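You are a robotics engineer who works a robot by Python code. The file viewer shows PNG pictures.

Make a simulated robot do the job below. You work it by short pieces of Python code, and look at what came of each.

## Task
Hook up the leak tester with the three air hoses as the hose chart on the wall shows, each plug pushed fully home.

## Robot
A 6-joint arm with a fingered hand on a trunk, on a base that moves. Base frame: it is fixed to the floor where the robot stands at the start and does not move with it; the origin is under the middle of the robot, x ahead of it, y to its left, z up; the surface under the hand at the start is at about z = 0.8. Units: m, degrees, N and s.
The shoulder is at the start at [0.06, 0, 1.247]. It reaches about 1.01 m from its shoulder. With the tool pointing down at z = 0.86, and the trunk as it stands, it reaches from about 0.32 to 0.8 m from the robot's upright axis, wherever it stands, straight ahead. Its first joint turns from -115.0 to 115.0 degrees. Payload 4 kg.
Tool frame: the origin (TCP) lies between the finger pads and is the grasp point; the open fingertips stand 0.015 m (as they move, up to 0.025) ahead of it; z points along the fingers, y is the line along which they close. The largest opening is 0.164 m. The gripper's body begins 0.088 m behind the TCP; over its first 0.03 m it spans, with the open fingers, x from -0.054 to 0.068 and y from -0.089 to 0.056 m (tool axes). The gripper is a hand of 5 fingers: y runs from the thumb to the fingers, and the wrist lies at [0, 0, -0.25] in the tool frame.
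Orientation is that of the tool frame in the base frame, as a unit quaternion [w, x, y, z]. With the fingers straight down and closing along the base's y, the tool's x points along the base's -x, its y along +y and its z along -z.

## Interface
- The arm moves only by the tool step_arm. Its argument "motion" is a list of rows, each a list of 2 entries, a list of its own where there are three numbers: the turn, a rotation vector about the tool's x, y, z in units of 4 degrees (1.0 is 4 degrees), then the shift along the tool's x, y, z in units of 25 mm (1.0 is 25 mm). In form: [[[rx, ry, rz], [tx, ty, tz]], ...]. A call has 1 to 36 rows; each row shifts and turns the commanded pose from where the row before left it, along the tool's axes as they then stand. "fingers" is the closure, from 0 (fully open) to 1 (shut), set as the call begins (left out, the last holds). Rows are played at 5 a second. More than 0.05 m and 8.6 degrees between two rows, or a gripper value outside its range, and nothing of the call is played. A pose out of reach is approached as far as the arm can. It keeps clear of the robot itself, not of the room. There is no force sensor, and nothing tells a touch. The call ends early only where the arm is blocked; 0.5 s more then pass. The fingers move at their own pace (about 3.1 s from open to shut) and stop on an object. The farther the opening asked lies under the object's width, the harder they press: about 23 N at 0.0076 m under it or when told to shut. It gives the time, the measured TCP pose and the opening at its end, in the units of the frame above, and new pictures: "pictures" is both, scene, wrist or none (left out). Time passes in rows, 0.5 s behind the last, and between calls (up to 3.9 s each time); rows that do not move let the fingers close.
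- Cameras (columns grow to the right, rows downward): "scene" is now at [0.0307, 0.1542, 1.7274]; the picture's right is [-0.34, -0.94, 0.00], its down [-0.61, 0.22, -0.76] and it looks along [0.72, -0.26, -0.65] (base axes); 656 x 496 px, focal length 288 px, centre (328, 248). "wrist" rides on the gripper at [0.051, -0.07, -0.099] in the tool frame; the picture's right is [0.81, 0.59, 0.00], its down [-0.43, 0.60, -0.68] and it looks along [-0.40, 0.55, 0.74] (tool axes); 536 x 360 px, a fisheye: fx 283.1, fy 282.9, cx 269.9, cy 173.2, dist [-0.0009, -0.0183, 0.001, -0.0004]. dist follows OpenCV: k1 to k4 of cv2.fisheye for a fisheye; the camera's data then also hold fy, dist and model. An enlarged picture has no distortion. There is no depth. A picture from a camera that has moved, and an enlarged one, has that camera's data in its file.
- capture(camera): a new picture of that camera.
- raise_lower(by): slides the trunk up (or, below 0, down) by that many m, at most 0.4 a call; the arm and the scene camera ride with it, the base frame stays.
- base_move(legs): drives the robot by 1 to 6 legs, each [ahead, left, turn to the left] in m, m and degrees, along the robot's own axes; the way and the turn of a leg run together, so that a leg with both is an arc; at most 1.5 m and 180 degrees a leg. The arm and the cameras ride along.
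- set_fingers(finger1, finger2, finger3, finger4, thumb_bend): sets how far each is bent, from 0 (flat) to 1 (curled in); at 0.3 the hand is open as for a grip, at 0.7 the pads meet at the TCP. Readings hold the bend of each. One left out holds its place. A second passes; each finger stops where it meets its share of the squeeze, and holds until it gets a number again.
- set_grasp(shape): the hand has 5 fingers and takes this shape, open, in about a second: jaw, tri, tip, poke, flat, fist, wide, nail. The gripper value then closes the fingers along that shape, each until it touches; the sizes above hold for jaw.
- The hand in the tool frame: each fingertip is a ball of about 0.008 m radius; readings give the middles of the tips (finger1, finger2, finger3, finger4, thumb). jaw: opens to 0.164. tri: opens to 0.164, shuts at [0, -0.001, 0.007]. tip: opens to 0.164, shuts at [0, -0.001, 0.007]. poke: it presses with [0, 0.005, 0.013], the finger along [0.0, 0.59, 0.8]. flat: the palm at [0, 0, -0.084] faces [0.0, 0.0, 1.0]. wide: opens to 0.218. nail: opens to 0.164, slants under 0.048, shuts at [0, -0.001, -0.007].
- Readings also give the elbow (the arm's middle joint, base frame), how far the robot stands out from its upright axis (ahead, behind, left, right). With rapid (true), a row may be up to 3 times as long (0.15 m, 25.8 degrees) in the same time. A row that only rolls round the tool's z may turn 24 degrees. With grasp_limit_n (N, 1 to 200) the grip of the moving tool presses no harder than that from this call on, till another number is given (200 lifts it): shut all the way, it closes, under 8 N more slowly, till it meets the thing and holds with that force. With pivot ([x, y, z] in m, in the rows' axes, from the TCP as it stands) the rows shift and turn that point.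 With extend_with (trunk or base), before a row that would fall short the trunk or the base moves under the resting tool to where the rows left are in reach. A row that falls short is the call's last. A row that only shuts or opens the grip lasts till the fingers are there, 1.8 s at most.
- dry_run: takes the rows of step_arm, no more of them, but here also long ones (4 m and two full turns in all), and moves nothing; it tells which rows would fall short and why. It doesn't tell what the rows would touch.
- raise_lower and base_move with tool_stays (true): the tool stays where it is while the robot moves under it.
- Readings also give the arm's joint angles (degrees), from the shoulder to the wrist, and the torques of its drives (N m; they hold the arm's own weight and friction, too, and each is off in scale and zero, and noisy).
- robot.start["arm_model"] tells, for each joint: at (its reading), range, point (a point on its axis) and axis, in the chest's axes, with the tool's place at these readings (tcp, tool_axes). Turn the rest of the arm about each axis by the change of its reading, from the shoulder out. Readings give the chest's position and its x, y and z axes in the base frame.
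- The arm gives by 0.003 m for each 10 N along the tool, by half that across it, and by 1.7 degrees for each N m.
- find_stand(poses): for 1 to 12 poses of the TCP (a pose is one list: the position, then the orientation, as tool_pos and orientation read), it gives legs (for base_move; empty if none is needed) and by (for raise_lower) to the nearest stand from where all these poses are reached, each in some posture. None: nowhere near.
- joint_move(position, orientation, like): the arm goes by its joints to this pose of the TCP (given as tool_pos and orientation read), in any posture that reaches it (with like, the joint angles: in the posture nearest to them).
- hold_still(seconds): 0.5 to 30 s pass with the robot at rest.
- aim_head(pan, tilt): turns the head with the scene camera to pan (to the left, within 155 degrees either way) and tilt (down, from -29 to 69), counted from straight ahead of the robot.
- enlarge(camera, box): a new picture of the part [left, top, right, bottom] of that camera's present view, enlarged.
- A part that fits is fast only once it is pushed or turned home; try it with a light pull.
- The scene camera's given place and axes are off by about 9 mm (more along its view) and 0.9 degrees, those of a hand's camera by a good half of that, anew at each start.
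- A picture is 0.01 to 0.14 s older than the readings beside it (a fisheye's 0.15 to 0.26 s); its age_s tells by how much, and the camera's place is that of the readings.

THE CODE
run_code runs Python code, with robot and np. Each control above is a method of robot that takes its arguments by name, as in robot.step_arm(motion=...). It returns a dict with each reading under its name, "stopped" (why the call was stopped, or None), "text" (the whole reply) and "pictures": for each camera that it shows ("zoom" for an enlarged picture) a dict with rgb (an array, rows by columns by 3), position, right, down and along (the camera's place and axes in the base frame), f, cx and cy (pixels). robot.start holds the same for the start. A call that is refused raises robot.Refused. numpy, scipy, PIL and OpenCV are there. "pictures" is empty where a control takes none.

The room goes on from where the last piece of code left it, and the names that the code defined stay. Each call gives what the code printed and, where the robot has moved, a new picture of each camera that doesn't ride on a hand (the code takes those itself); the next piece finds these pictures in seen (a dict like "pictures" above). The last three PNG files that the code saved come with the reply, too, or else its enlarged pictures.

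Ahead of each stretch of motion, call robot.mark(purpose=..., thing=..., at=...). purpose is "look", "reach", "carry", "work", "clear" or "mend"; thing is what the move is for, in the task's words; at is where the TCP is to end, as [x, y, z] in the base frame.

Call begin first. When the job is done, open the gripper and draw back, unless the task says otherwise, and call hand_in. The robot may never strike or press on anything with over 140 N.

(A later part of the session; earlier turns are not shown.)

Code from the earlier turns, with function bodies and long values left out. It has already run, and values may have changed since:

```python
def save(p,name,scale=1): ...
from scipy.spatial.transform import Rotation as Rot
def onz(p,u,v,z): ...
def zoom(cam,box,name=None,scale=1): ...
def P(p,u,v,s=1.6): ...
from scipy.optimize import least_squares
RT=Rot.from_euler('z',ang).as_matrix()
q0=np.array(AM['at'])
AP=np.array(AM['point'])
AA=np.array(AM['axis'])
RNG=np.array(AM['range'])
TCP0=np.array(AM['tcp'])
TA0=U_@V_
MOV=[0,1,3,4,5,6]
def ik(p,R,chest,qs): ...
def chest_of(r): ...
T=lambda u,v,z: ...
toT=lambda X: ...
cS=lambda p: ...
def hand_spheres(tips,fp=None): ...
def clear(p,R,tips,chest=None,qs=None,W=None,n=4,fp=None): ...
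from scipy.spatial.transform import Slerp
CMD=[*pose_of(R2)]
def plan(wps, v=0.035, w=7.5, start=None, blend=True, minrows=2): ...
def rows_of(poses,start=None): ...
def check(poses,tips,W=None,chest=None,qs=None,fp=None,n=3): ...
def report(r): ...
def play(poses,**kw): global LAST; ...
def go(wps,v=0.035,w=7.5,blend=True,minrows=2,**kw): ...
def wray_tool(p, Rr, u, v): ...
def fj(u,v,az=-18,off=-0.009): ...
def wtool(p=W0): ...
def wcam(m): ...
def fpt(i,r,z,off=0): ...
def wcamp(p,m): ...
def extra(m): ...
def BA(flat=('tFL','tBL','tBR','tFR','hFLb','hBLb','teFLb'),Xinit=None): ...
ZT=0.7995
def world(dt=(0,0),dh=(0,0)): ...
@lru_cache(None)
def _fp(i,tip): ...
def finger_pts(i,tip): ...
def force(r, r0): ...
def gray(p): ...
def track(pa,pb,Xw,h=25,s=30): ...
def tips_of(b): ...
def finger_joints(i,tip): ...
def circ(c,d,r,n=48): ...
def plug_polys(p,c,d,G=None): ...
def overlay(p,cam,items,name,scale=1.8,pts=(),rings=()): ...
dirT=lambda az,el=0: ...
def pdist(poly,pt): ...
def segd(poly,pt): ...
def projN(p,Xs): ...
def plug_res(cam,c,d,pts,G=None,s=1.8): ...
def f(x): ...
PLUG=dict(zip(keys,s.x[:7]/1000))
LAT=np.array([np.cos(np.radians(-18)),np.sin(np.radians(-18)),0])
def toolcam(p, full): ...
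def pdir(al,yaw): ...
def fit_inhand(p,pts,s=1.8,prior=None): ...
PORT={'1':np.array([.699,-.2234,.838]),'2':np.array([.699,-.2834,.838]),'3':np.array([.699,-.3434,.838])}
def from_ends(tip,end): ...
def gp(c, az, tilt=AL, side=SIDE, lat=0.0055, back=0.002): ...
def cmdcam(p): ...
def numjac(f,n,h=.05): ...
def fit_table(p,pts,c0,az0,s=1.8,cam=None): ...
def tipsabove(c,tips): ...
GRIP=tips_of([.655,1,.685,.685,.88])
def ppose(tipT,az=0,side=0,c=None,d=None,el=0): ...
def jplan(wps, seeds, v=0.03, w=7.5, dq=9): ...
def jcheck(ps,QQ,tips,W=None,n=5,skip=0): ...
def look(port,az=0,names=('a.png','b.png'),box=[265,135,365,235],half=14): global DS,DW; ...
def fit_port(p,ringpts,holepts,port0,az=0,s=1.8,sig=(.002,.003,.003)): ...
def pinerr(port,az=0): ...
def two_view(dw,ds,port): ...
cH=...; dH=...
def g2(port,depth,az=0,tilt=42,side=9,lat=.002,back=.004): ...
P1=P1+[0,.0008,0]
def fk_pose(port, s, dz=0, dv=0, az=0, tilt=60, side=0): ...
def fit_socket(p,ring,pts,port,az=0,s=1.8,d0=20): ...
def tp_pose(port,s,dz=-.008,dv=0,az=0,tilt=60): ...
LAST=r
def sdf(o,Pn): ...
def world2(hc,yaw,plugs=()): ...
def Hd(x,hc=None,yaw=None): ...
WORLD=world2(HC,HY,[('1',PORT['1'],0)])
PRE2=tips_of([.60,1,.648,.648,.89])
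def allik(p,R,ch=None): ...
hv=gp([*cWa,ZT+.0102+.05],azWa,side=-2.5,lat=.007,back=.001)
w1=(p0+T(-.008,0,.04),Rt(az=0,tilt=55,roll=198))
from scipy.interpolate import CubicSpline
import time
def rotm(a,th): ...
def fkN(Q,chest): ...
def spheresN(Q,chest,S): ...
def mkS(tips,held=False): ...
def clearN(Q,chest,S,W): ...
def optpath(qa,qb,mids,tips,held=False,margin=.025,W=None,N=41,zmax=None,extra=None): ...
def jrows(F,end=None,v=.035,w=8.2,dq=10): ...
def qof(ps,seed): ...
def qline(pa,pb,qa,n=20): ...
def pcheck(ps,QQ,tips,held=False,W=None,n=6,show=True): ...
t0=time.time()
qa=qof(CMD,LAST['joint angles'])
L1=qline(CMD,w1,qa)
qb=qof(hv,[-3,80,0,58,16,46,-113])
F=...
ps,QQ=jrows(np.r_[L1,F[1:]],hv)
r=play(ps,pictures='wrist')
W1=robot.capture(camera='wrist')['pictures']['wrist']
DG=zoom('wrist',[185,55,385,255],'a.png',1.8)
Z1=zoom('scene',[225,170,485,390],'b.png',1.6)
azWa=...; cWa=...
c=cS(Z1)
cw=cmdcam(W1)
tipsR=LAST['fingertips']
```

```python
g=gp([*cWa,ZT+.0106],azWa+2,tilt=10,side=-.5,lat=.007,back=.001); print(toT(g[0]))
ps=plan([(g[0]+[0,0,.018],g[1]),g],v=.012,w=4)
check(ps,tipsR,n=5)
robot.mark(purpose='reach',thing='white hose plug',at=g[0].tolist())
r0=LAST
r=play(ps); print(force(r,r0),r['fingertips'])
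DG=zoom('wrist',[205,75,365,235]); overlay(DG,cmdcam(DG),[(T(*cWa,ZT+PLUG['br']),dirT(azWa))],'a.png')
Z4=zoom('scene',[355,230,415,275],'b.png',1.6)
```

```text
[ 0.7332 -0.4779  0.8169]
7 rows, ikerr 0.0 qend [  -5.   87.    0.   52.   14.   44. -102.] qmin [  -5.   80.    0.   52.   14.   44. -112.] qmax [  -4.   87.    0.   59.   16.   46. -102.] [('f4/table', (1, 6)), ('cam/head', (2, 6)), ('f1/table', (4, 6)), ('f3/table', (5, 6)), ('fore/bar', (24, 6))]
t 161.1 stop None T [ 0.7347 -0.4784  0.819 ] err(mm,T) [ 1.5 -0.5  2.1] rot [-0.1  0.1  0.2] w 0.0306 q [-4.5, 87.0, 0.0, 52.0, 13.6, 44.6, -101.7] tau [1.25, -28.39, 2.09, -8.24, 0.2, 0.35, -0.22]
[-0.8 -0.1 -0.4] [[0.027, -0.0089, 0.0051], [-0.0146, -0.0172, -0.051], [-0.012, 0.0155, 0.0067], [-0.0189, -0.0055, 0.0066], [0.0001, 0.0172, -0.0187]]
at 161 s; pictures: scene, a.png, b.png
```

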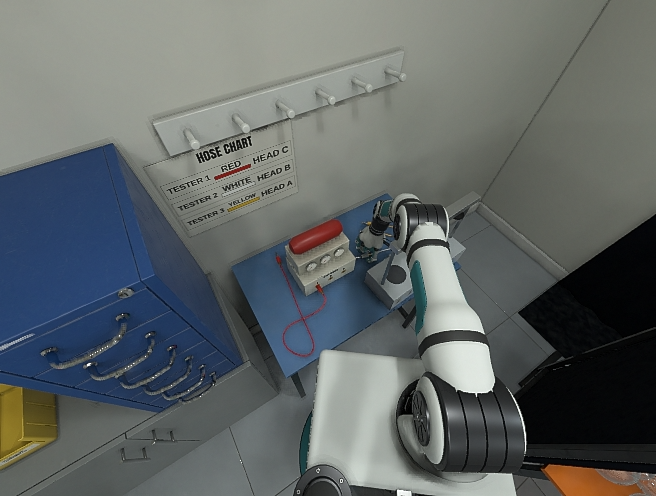

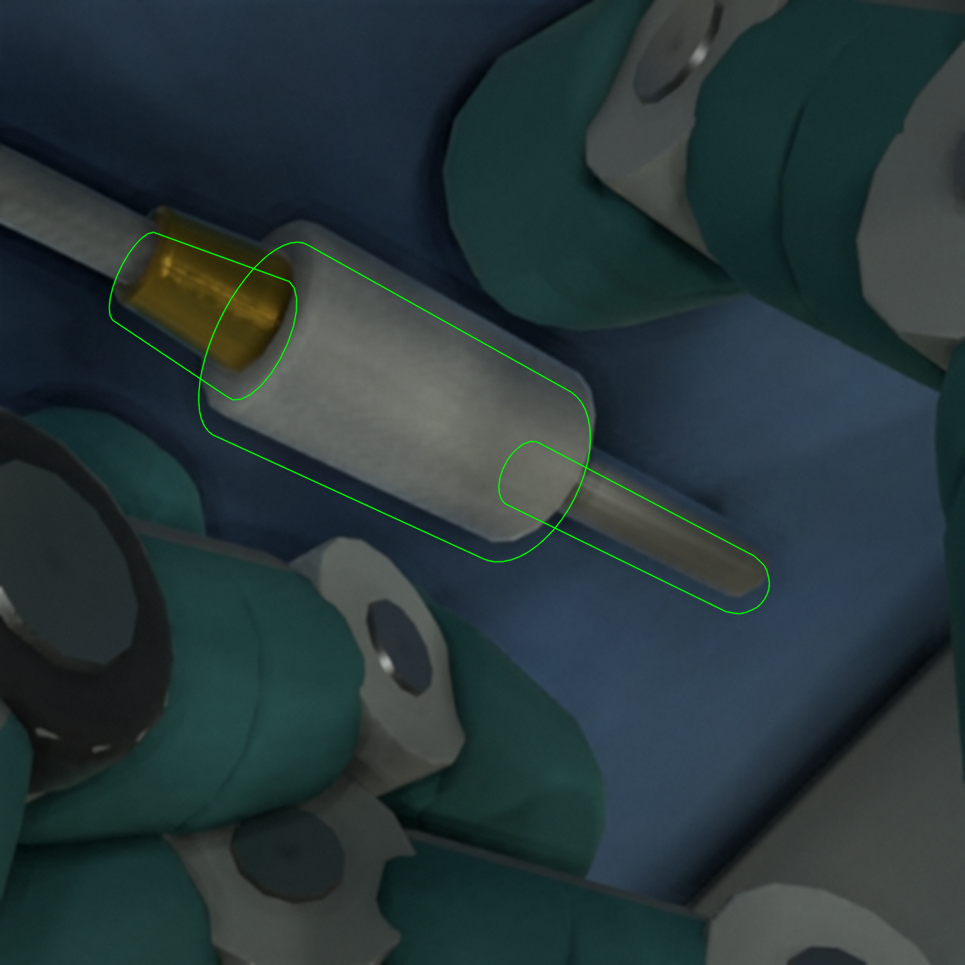

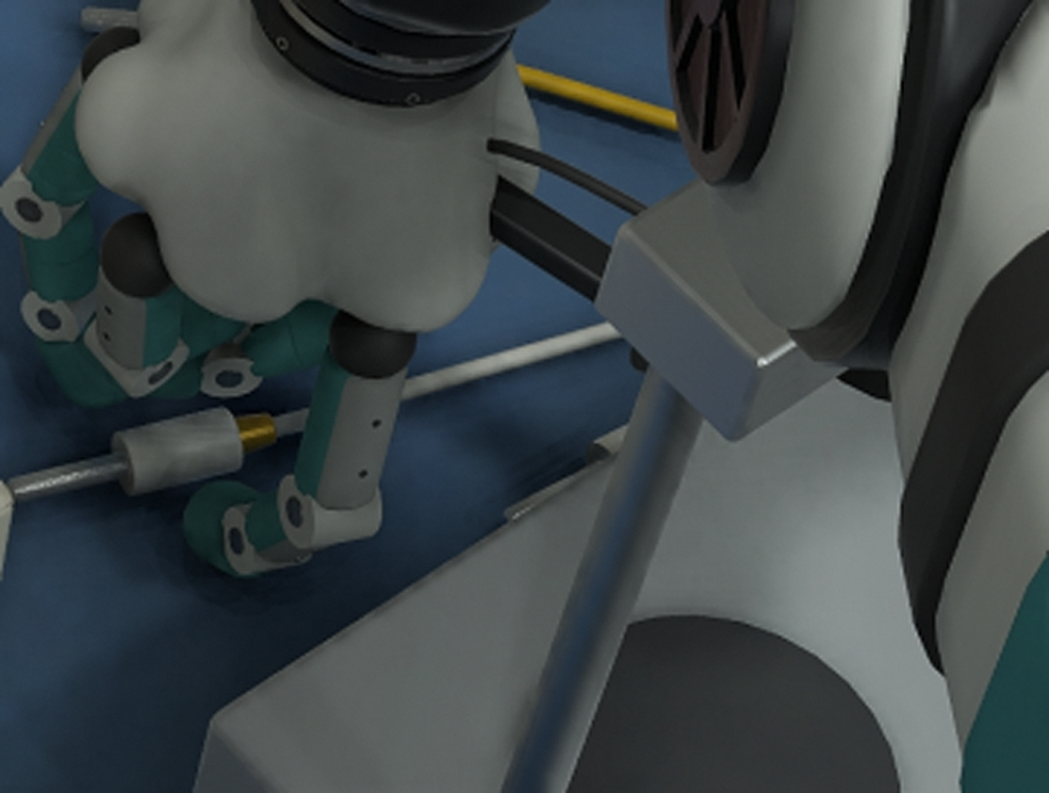

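```python
pts=dict(bar=[(300,220),(275,233),(320,226),(450,298),(578,371),(596,405),(578,480),(540,528),(500,541),(480,535),(350,472),(215,408),(204,385)],fer=[(163,207),(230,232),(285,256),(117,298),(170,335),(225,368)],pin=[(600,458),(680,500),(750,537),(767,567),(740,597),(650,557),(575,517)])
c_,d_,cam_=fit_inhand(DG,pts)
overlay(DG,cam_,[(c_,d_)],'a.png')
print('plug in CMD coords',toT(CMD[0]+CMD[1]@c_).round(4),'table plug z',ZT+PLUG['br'])
print(tipsabove(c_,PRE2),tipsabove(c_,GRIP))
```

```text
fwd,left,out(mm),alpha,yaw [ 0.   8.4  3.8 10.7 -2.8] sd [0.2 0.3 0.5 0.5 0.3] maxres 2.1
plug in CMD coords [ 0.7256 -0.4741  0.8064] table plug z 0.8072491248645951
[3.8, 57.1, 6.1, 2.2, 38.6] [3.9, 57.1, 5.3, 3.0, 36.9]
at 161 s; pictures: a.png
```

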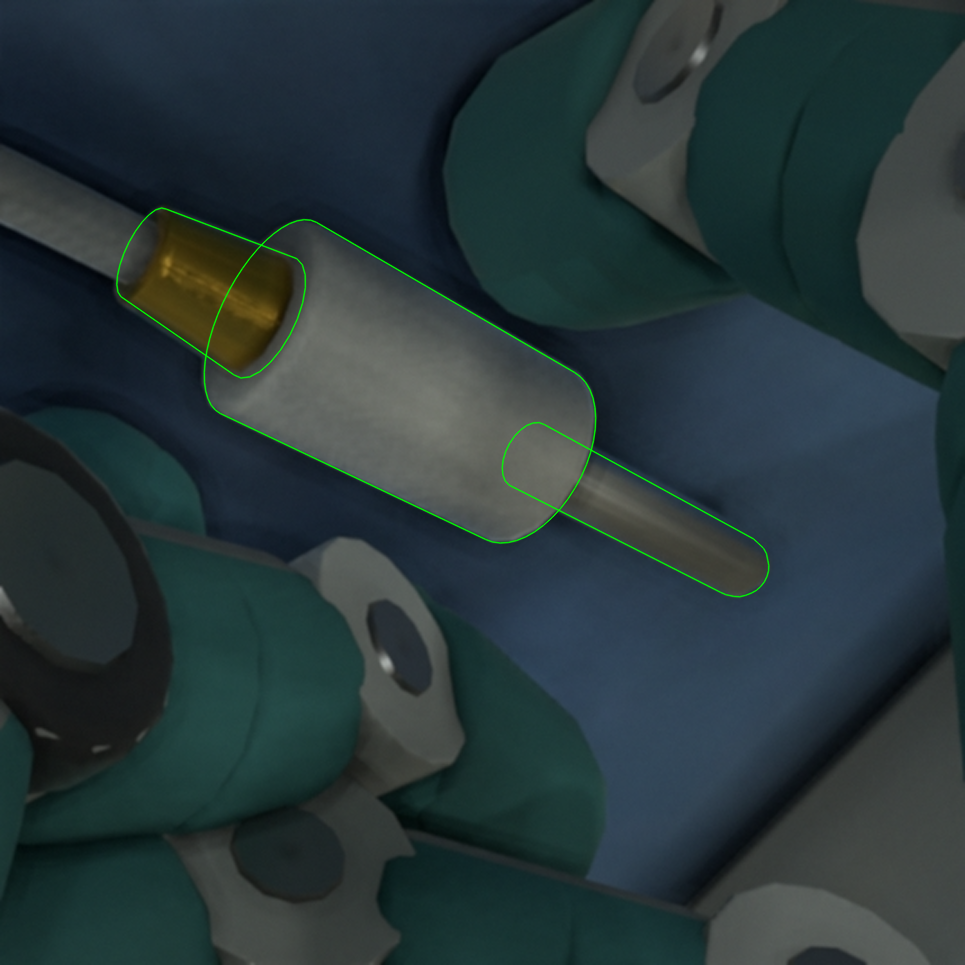

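```python
g=(CMD[0]+CMD[1]@LAT*.0014+[0,0,-.0017],CMD[1])
r=go([g],v=.01); print(force(r,r0)); rg=r
r=robot.set_fingers(finger1=.668,finger3=.70,finger4=.695); LAST=r; print(r['bend'],r['fingertips'],force(r,rg))
DG=zoom('wrist',[205,75,365,235],'a.png',1.8)
```

```text
t 162.0 stop None T [ 0.7314 -0.478   0.8179] err(mm,T) [-0.4 -0.5  2.8] rot [-0.1  0.   0.1] w 0.0309 q [-4.5, 86.8, 0.0, 52.5, 13.7, 44.3, -101.8] tau [1.22, -27.1, 1.92, -7.58, 0.2, 0.35, -0.23]
[-0.8  0.1 -2.4]
[0.64, 1.0, 0.67, 0.67, 0.86] [[0.0177, -0.0051, 0.0091], [-0.0139, -0.0167, -0.0523], [-0.0069, 0.0076, 0.0088], [-0.0123, -0.0045, 0.0076], [0.0001, 0.0172, -0.0187]] [ 1.3 -0.3 -2.4]
at 163 s; pictures: scene, a.png
```

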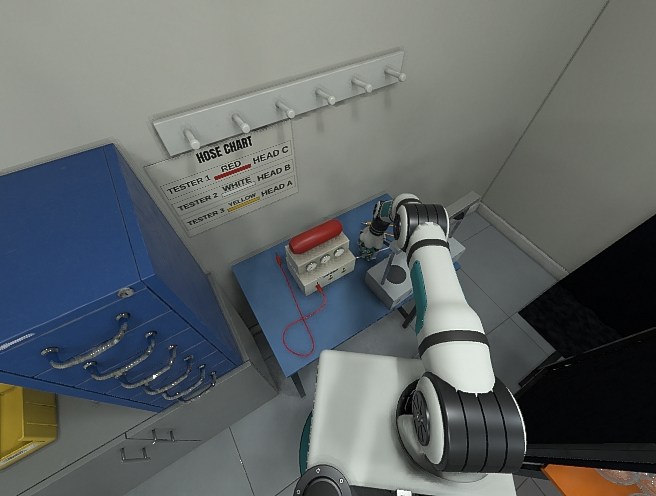

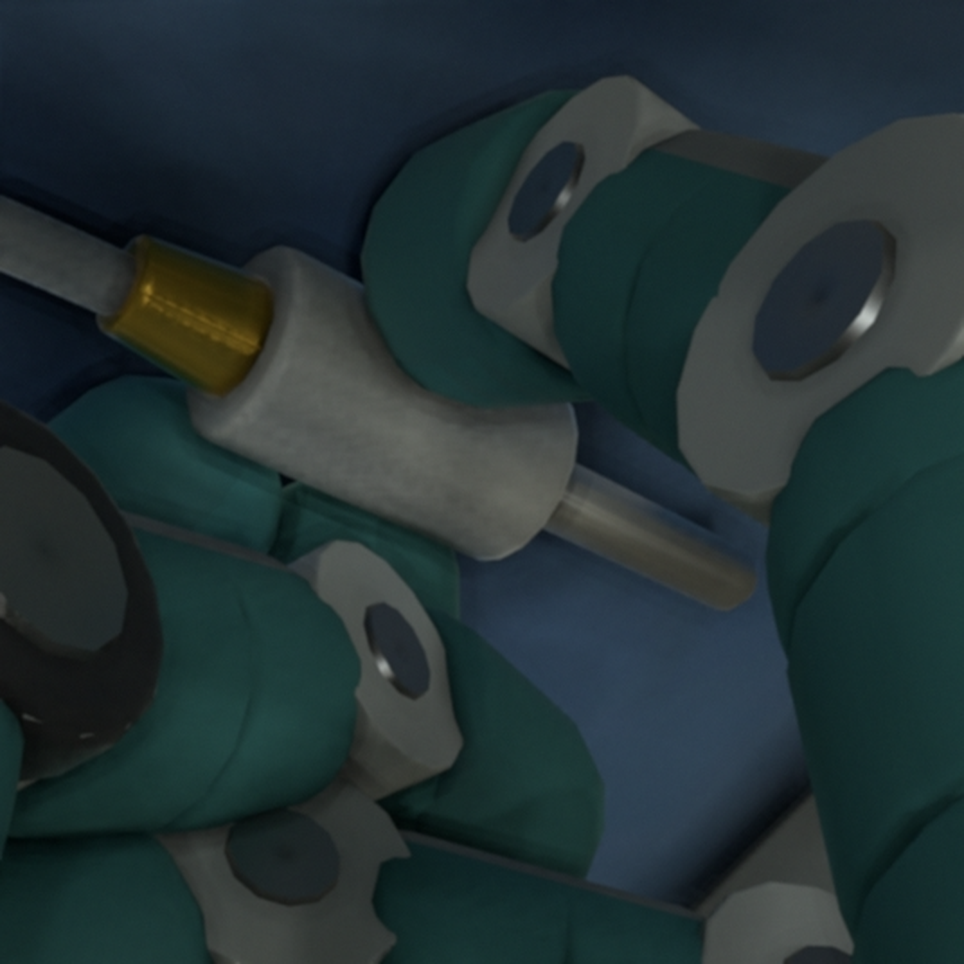

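```python
g0=(CMD[0].copy(),CMD[1].copy())
robot.mark(purpose='carry',thing='white hose plug to tester port 2',at=ppose(PORT['2']+[-.01,0,0],side=9)[0].tolist())
ps=[(g0[0]+[0,0,z],g0[1]) for z in(.002,.005,.010,.018,.028,.036,.04)]
r=play(ps); print(r['bend'],r['fingertips'])
DG=zoom('wrist',[205,75,365,235],'a.png',1.8)
```

```text
t 165.1 stop None T [ 0.7321 -0.4794  0.8565] err(mm,T) [ 0.2 -1.9  1.4] rot [-0.   0.   0.2] w 0.0257 q [-4.5, 80.4, 0.0, 59.1, 13.7, 44.2, -101.8] tau [1.16, -28.24, 1.89, -8.6, 0.24, 0.38, -0.23]
[0.64, 1.0, 0.69, 0.68, 0.87] [[0.0174, -0.0061, 0.0096], [-0.0142, -0.017, -0.0504], [-0.0054, 0.0069, 0.007], [-0.0081, -0.0057, 0.0086], [0.0001, 0.0172, -0.0187]]
at 165 s; pictures: scene, a.png
```

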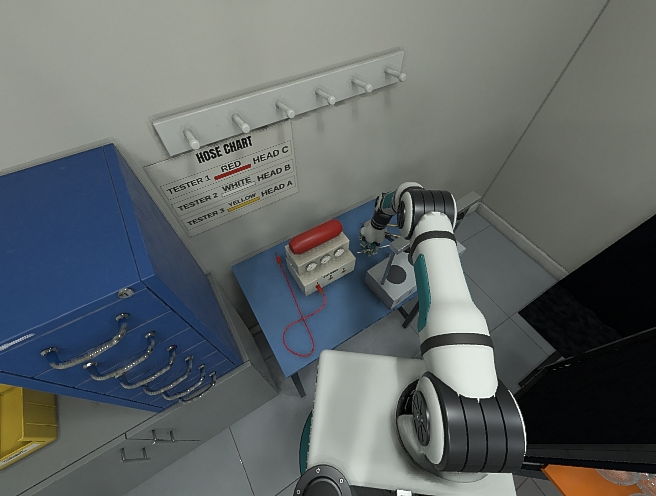

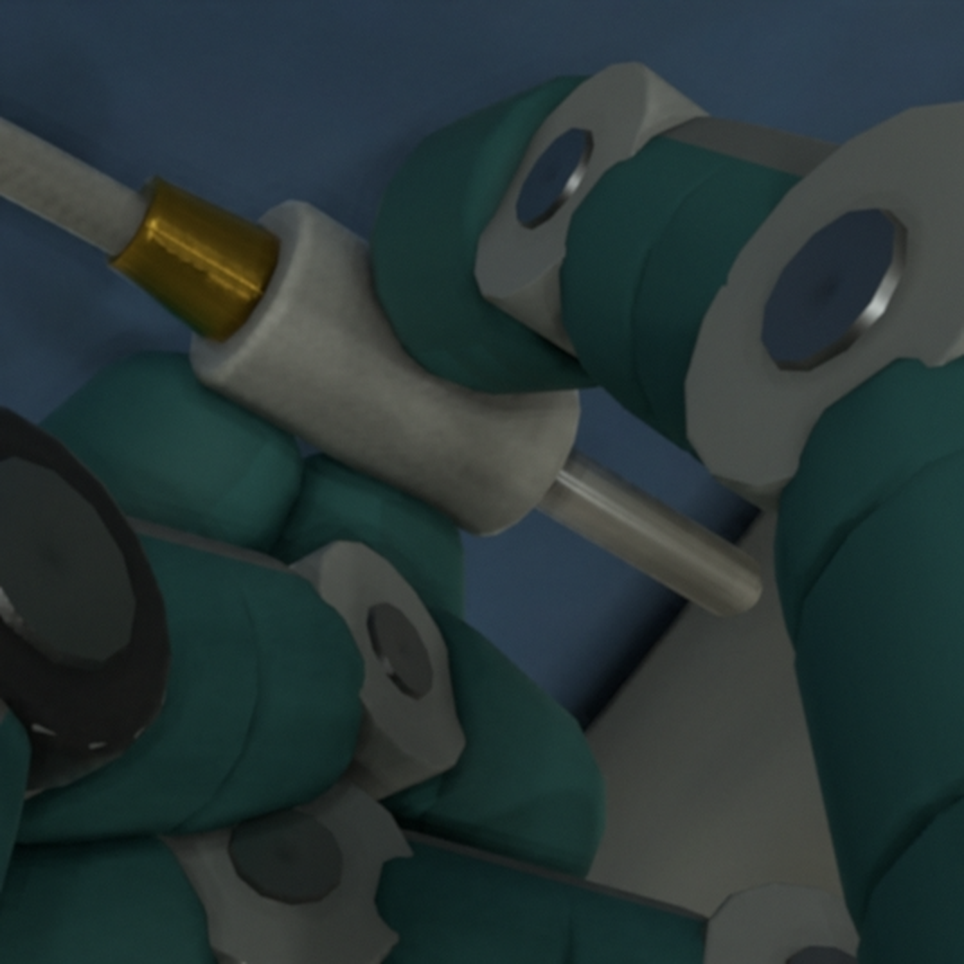

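```python
pts=dict(bar=[(297,200),(265,213),(315,207),(365,242),(580,410),(570,460),(535,510),(490,535),(465,527),(350,462),(205,383),(191,355)],fer=[(157,177),(220,208),(272,233),(112,263),(160,302),(212,338)],pin=[(580,455),(670,508),(750,558),(762,590),(730,616),(640,567),(550,517)])
cH,dH,cam_=fit_inhand(DG,pts)
overlay(DG,cam_,[(cH,dH)],'a.png')
HOLD=tips_of([.65,1,.695,.69,.89])
P2=P1+[0,-.06,0]
pre=ppose(P2+[-.012,0,0],side=9); qb=qof(pre,[-17,65,0,103,60,14,-62]); print(qb,clear(*pre,HOLD,chest_of(LAST),qb,n=5)[2])
pre2=ppose(P2+[-.025,0,.004],side=9); qb2=qof(pre2,qb); L2=qline(pre2,pre,qb2)
qa=qof(CMD,LAST['joint angles'])
F=optpath(qa,qb2,[[-6,68,0,72,18,40,-100],[-10,62,0,86,22,30,-85],[-15,60,0,100,40,18,-65]],HOLD,held=True,margin=.022)
ps,QQ=jrows(np.r_[F,L2[1:]],pre,v=.02,w=6); ok=pcheck(ps,QQ,HOLD,held=True); print(QQ[::3].round(0))
```

```text
fwd,left,out(mm),alpha,yaw [-0.8  7.7  5.7  5.1 -3.1] sd [0.2 0.3 0.5 0.5 0.3] maxres 2.3
[-17.1058  65.2133   0.     101.2275  42.1158  15.9775 -46.1692] [('f2/tlow', 28), ('f3/tlow', 28), ('f4/table', 33), ('f3/table', 35), ('f1/plug1', 37)]
25 rows [('plug/tlow', (16, 24)), ('f3/tank', (22, 6)), ('cam/padA', (22, 7)), ('f3/tup', (22, 10)), ('cam/bar', (24, 9)), ('f3/gauges', (24, 10))]
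qmin [ -20.   57.    0.   60.  -21.   16. -101.] qmax [ -5.  80.   0. 104.  43.  44. -43.]
[[0.73, -0.477, 0.86], [0.711, -0.466, 0.909], [0.695, -0.438, 0.958], [0.685, -0.388, 0.96], [0.669, -0.36, 0.942], [0.653, -0.341, 0.921], [0.641, -0.32, 0.897], [0.632, -0.297, 0.868], [0.64, -0.29, 0.849]]
every row is in reach
[[  -5.   80.    0.   60.   12.   44. -101.]
 [  -9.   70.    0.   72.   -3.   42.  -98.]
 [ -15.   60.    0.   84.  -17.   40.  -85.]
 [ -20.   57.    0.   91.  -21.   38.  -62.]
 [ -20.   57.    0.   94.  -14.   33.  -49.]
 [ -18.   58.    0.   98.   -3.   28.  -44.]
 [ -17.   59.    0.  101.   13.   22.  -43.]
 [ -16.   62.    0.  103.   35.   17.  -47.]
 [ -17.   65.    0.  101.   42.   16.  -46.]]
at 165 s; pictures: scene, a.png
```

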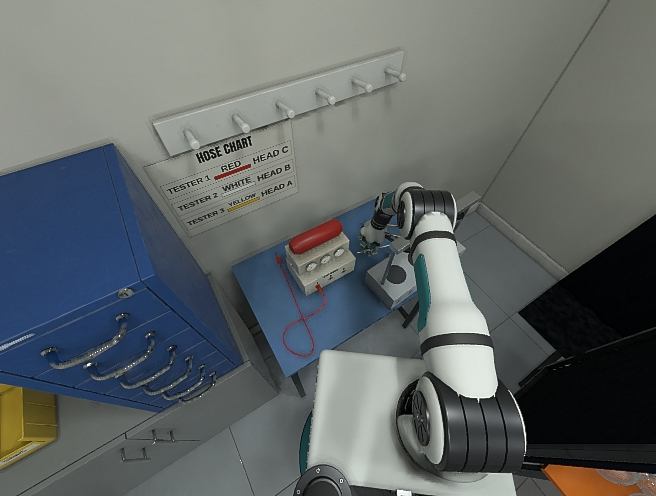

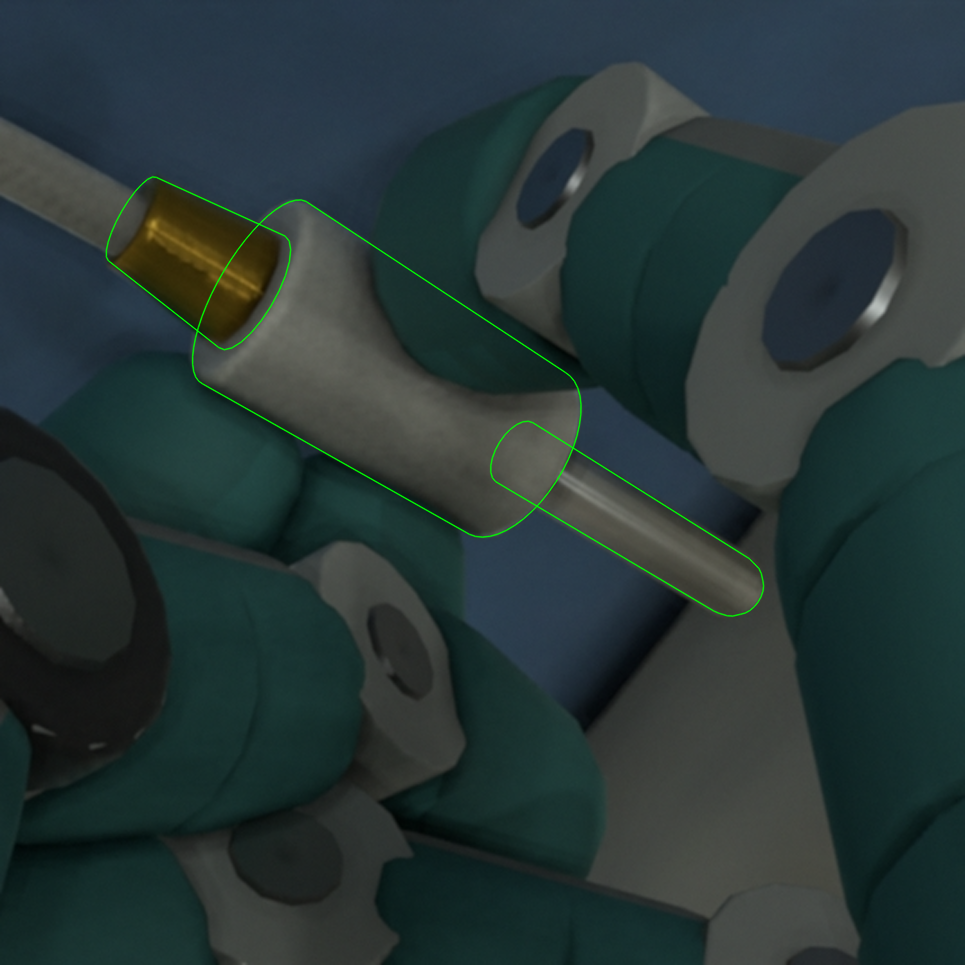

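```python
r=robot.hold_still(seconds=1.0); print(r['time'],r['bend'])
DG2=zoom('wrist',[205,75,365,235]); overlay(DG2,cam_,[(cH,dH)],'a.png')
F=optpath(qa,qb2,[[-6,68,0,72,18,40,-100],[-10,62,0,86,22,30,-85],[-15,60,0,100,40,18,-65]],HOLD,held=True,margin=.018,zmax=.925)
ps,QQ=jrows(np.r_[F,L2[1:]],pre,v=.02,w=6); ok=pcheck(ps,QQ,HOLD,held=True); print(QQ[::3].round(0))
```

```text
166.1 [0.65, 1.0, 0.69, 0.67, 0.87]
18 rows [('plug/tlow', (16, 17)), ('plug/tup', (18, 5)), ('plug/gauges', (18, 7)), ('cam/postL', (19, 7)), ('wrist/bar', (19, 12)), ('cam/padA', (24, 5))]
qmin [ -17.   59.    0.   60.   10.   16. -100.] qmax [ -5.  80.   0. 104.  44.  45. -46.]
[[0.731, -0.476, 0.859], [0.717, -0.46, 0.901], [0.696, -0.419, 0.924], [0.667, -0.371, 0.922], [0.64, -0.327, 0.9], [0.628, -0.292, 0.858]]
every row is in reach
[[  -5.   80.    0.   60.   14.   44. -100.]
 [  -6.   72.    0.   68.   11.   45.  -82.]
 [  -9.   65.    0.   80.   10.   42.  -62.]
 [ -11.   60.    0.   92.   15.   34.  -52.]
 [ -13.   59.    0.  101.   28.   24.  -50.]
 [ -16.   63.    0.  104.   44.   16.  -50.]]
at 166 s; pictures: scene, a.png
```

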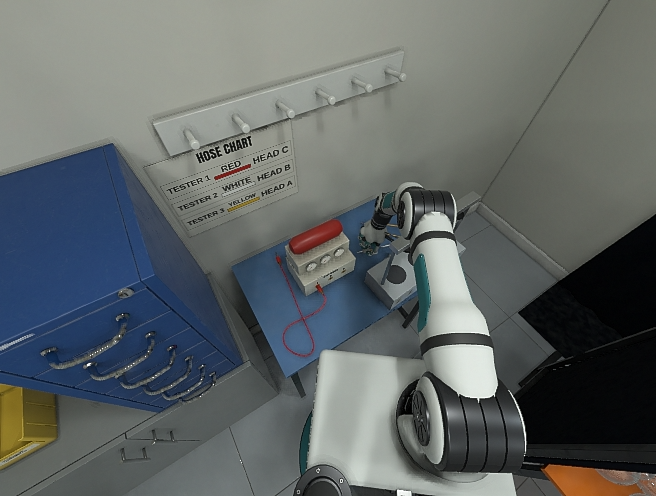

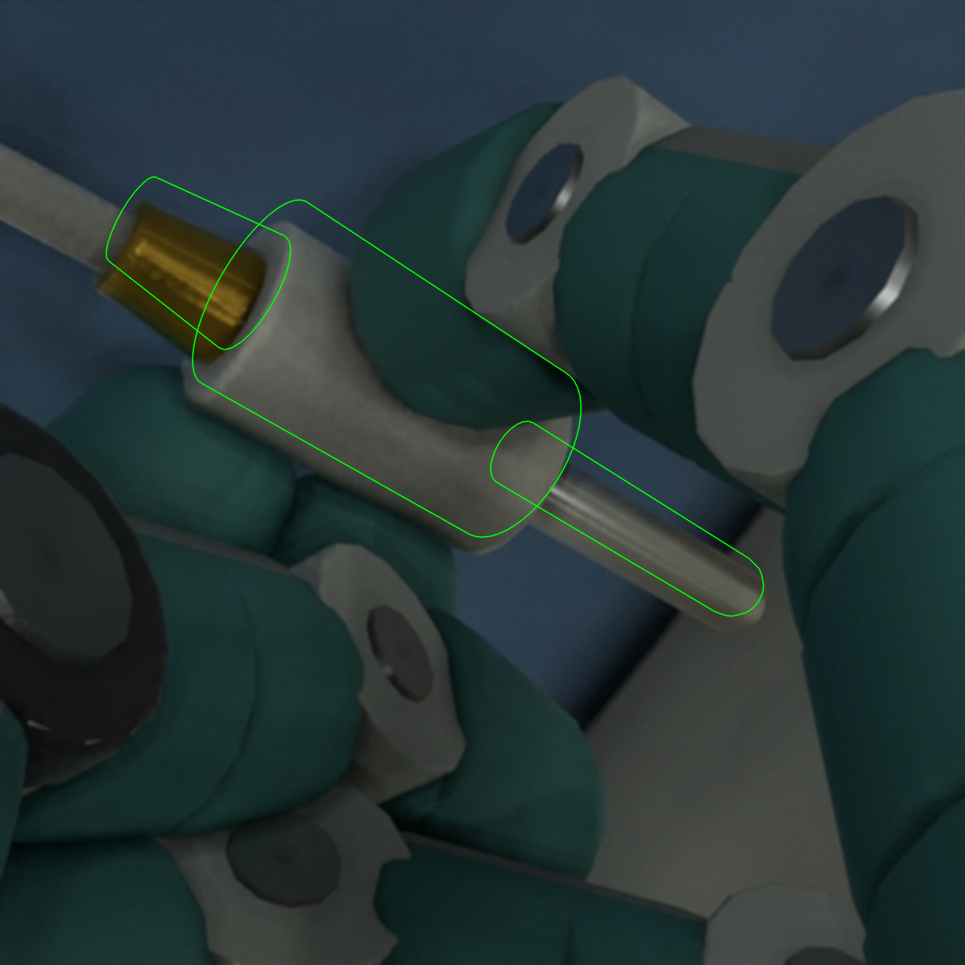

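```python
pts=dict(bar=[(283,222),(255,233),(300,227),(348,260),(571,430),(562,475),(528,528),(482,552),(455,545),(345,483),(198,405),(183,378)],fer=[(143,202),(205,232),(258,255),(98,285),(148,325),(200,360)],pin=[(572,472),(660,520),(748,568),(764,603),(732,630),(635,582),(543,533)])
cH,dH,cam_=fit_inhand(DG2,pts)
r=robot.hold_still(seconds=1.0); print(r['time'],r['bend'],r['fingertips'])
DG3=zoom('wrist',[205,75,365,235]); overlay(DG3,cam_,[(cH,dH)],'a.png')
```

```text
fwd,left,out(mm),alpha,yaw [-0.5  6.1  5.2  4.  -1.7] sd [0.2 0.3 0.5 0.5 0.3] maxres 2.7
167.3 [0.65, 1.0, 0.69, 0.67, 0.87] [[0.0159, -0.0052, 0.0068], [-0.014, -0.0175, -0.052], [-0.0057, 0.0084, 0.0069], [-0.0107, -0.005, 0.0082], [0.0001, 0.0172, -0.0187]]
at 167 s; pictures: scene, a.png
```

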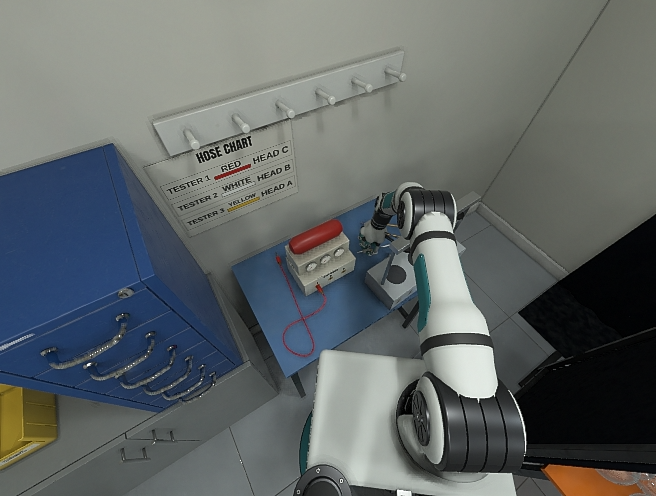

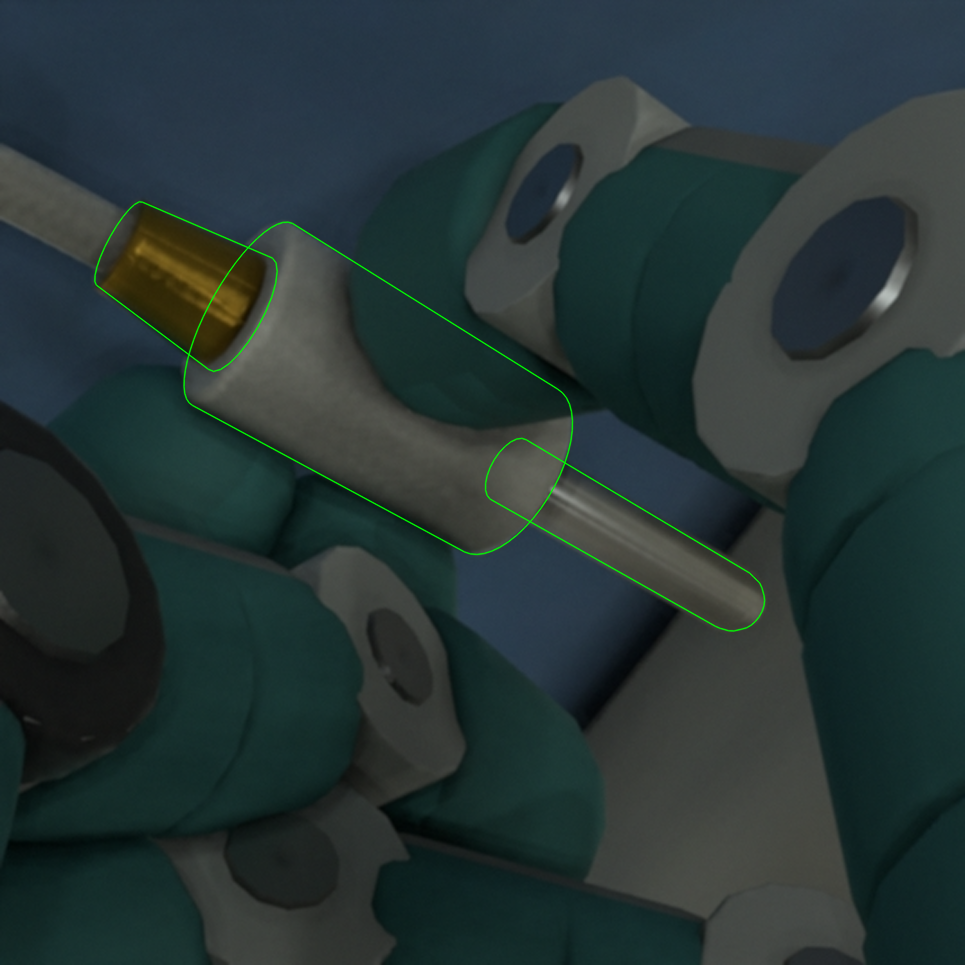

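```python
pre=ppose(P2+[-.010,0,0],side=9); qb=qof(pre,qb)
pre2=ppose(P2+[-.024,0,.004],side=9); qb2=qof(pre2,qb); L2=qline(pre2,pre,qb2)
F=optpath(qa,qb2,[F[60],F[120],F[180]],HOLD,held=True,margin=.019,zmax=.928)
ps,QQ=jrows(np.r_[F,L2[1:]],pre,v=.017,w=6); ok=pcheck(ps,QQ,HOLD,held=True)
if ok:
    robot.mark(purpose='carry',thing='white hose plug to tester port 2',at=pre[0].tolist())
    r=play(ps); look(P2)
    Z1=zoom('scene',[225,170,485,390],'c.png',1.6)
```

```text
20 rows [('plug/tlow', (14, 19)), ('cam/postL', (19, 7)), ('wrist/bar', (19, 14)), ('plug/tup', (20, 5)), ('plug/gauges', (20, 7)), ('cam/padA', (22, 5))]
qmin [ -18.   60.    0.   59.    9.   16. -100.] qmax [ -5.  80.   0. 103.  40.  46. -39.]
[[0.731, -0.476, 0.859], [0.716, -0.461, 0.899], [0.697, -0.425, 0.925], [0.673, -0.383, 0.926], [0.646, -0.345, 0.911], [0.634, -0.309, 0.88], [0.637, -0.288, 0.85]]
every row is in reach
t 171.7 stop None T [ 0.6425 -0.2905  0.8511] err(mm,T) [ 1.1 -2.3  1.8] rot [-0.3  0.5  0.4] w 0.0225 q [-17.6, 65.0, 0.0, 100.4, 35.0, 17.1, -37.4] tau [1.59, -24.14, 1.97, -4.31, 0.29, 0.27, -0.29]
at 172 s; pictures: scene, a.png, b.png, c.png
```

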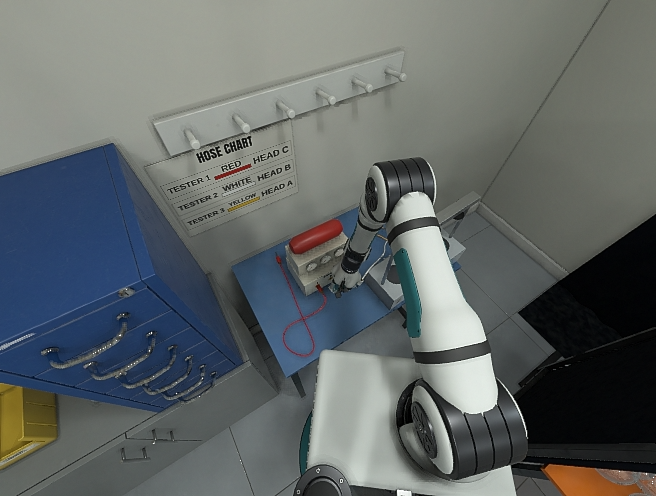

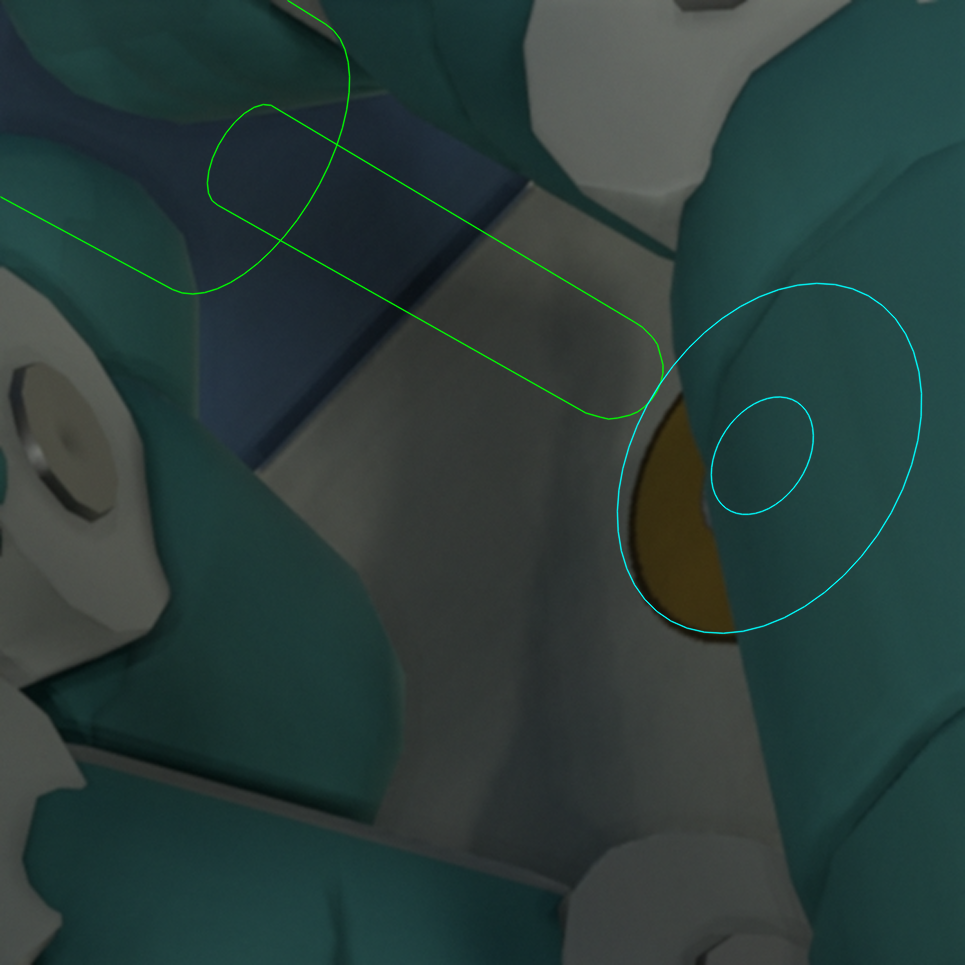

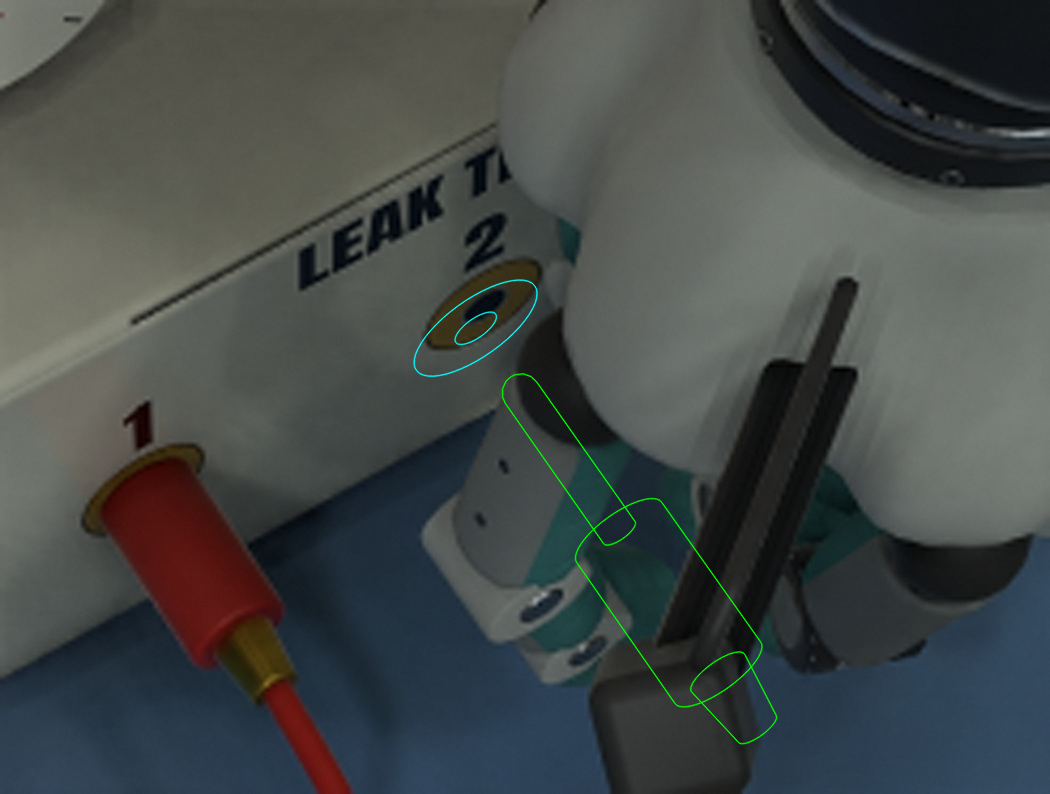

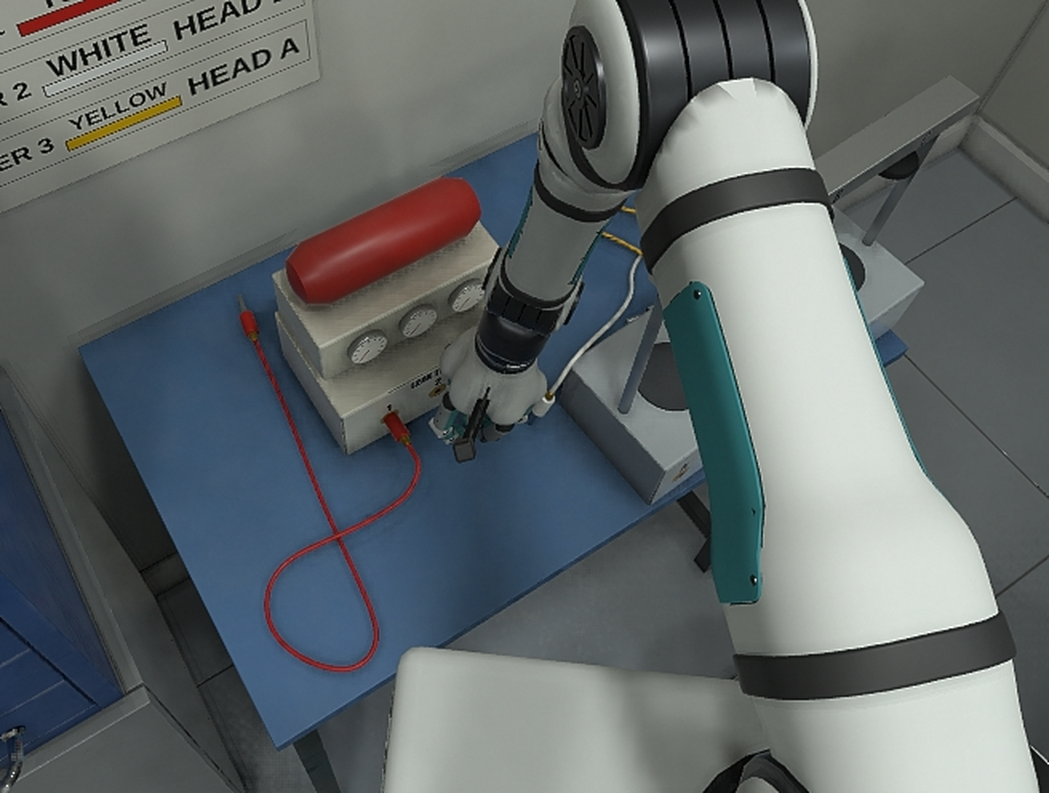

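```python
Z4=zoom('scene',[335,215,415,300],'a.png',1.6)
W1=robot.capture(camera='wrist')['pictures']['wrist']; save(W1,'w.png',1.8)
print(LAST['bend'],LAST['fingertips'])
```

```text
[0.66, 1.0, 0.7, 0.69, 0.9] [[0.0151, -0.0048, 0.0065], [-0.0138, -0.0175, -0.0496], [-0.0037, 0.0068, 0.0073], [-0.0084, -0.0043, 0.0063], [0.0001, 0.0172, -0.0187]]
at 172 s; pictures: a.png, w.png
```

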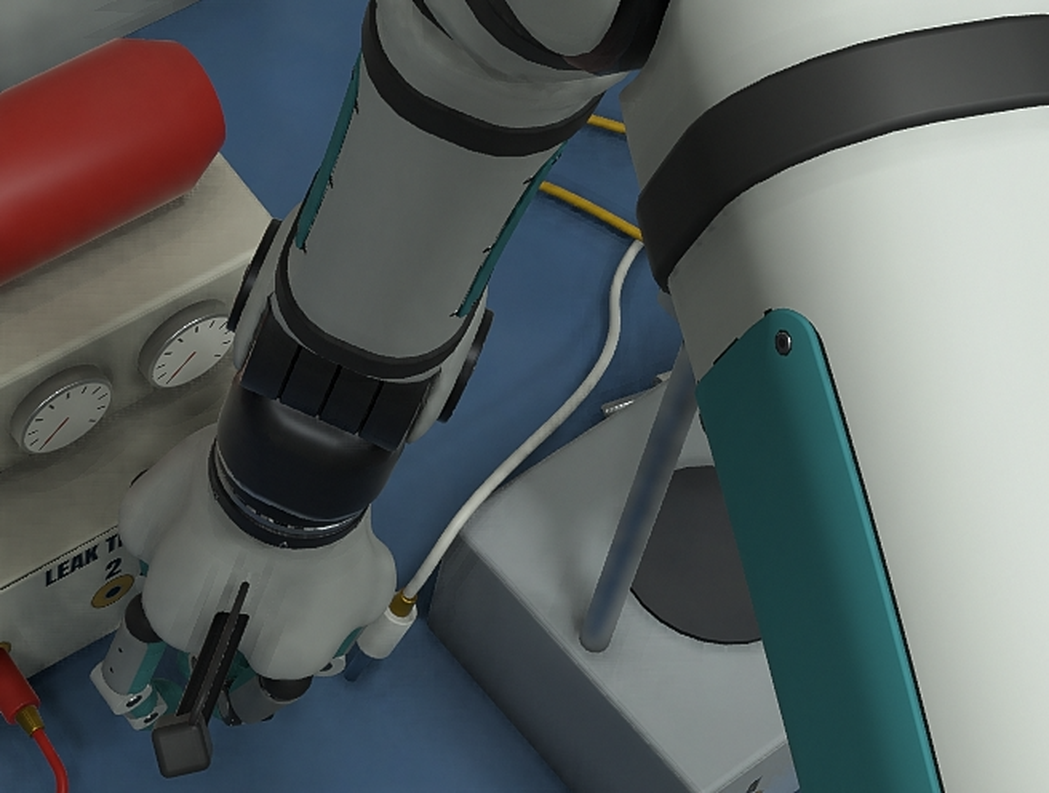

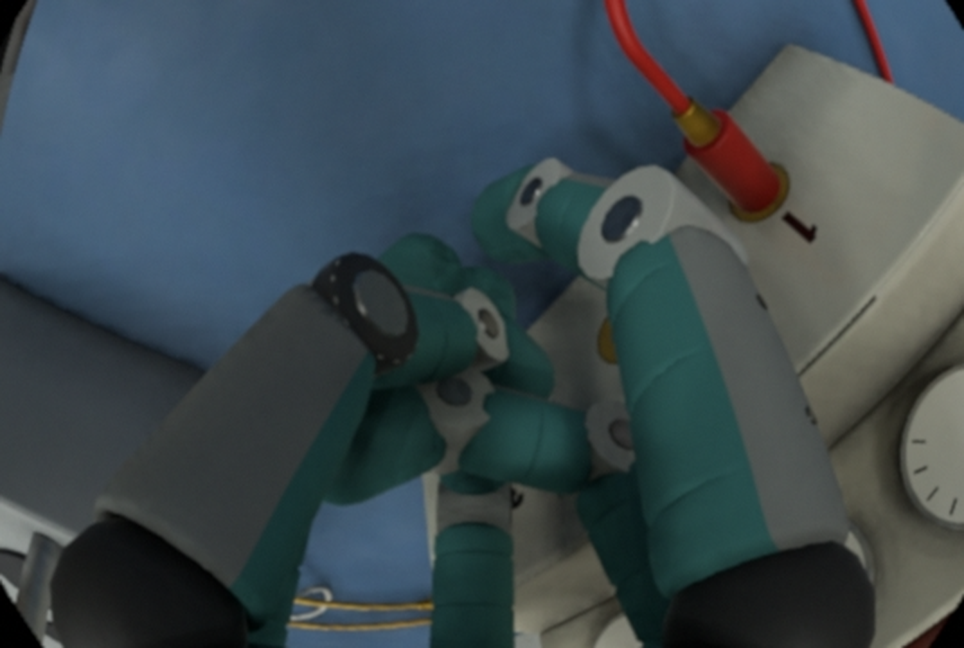

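```python
Z5=zoom('wrist',[140,300,260,360],'a.png',1.8)
Z6=zoom('scene',[352,268,384,292],'b.png',1.6)
Z7=zoom('scene',[372,222,412,252],'c.png',1.6)
c=cS(Z4)
for n,(x,y),z in [('tip',(350,678),ZT+.003),('h1',(608,350),ZT+.003),('h2',(618,285),ZT+.003),('h3',(638,245),ZT+.003),('y',(545,187),ZT+.003),('y',(640,236),ZT+.003),('y',(590,120),ZT+.003),('Wb tip',(603,410),ZT+.008),('Wb',(660,378),ZT+.008),('corner',(461,531),.888)]:
    print(n,toT(onz(*P(c,x,y),z)).round(4))
```

```text
tip [ 0.6268 -0.3581  0.8025]
h1 [ 0.7014 -0.555   0.8025]
h2 [ 0.7277 -0.5816  0.8025]
h3 [ 0.7409 -0.604   0.8025]
y [ 0.7911 -0.5873  0.8025]
y [ 0.7446 -0.6081  0.8025]
y [ 0.8122 -0.6309  0.8025]
Wb tip [ 0.6748 -0.5302  0.8075]
Wb [ 0.6749 -0.563   0.8075]
corner [ 0.6264 -0.4025  0.888 ]
at 172 s; pictures: a.png, b.png, c.png
```

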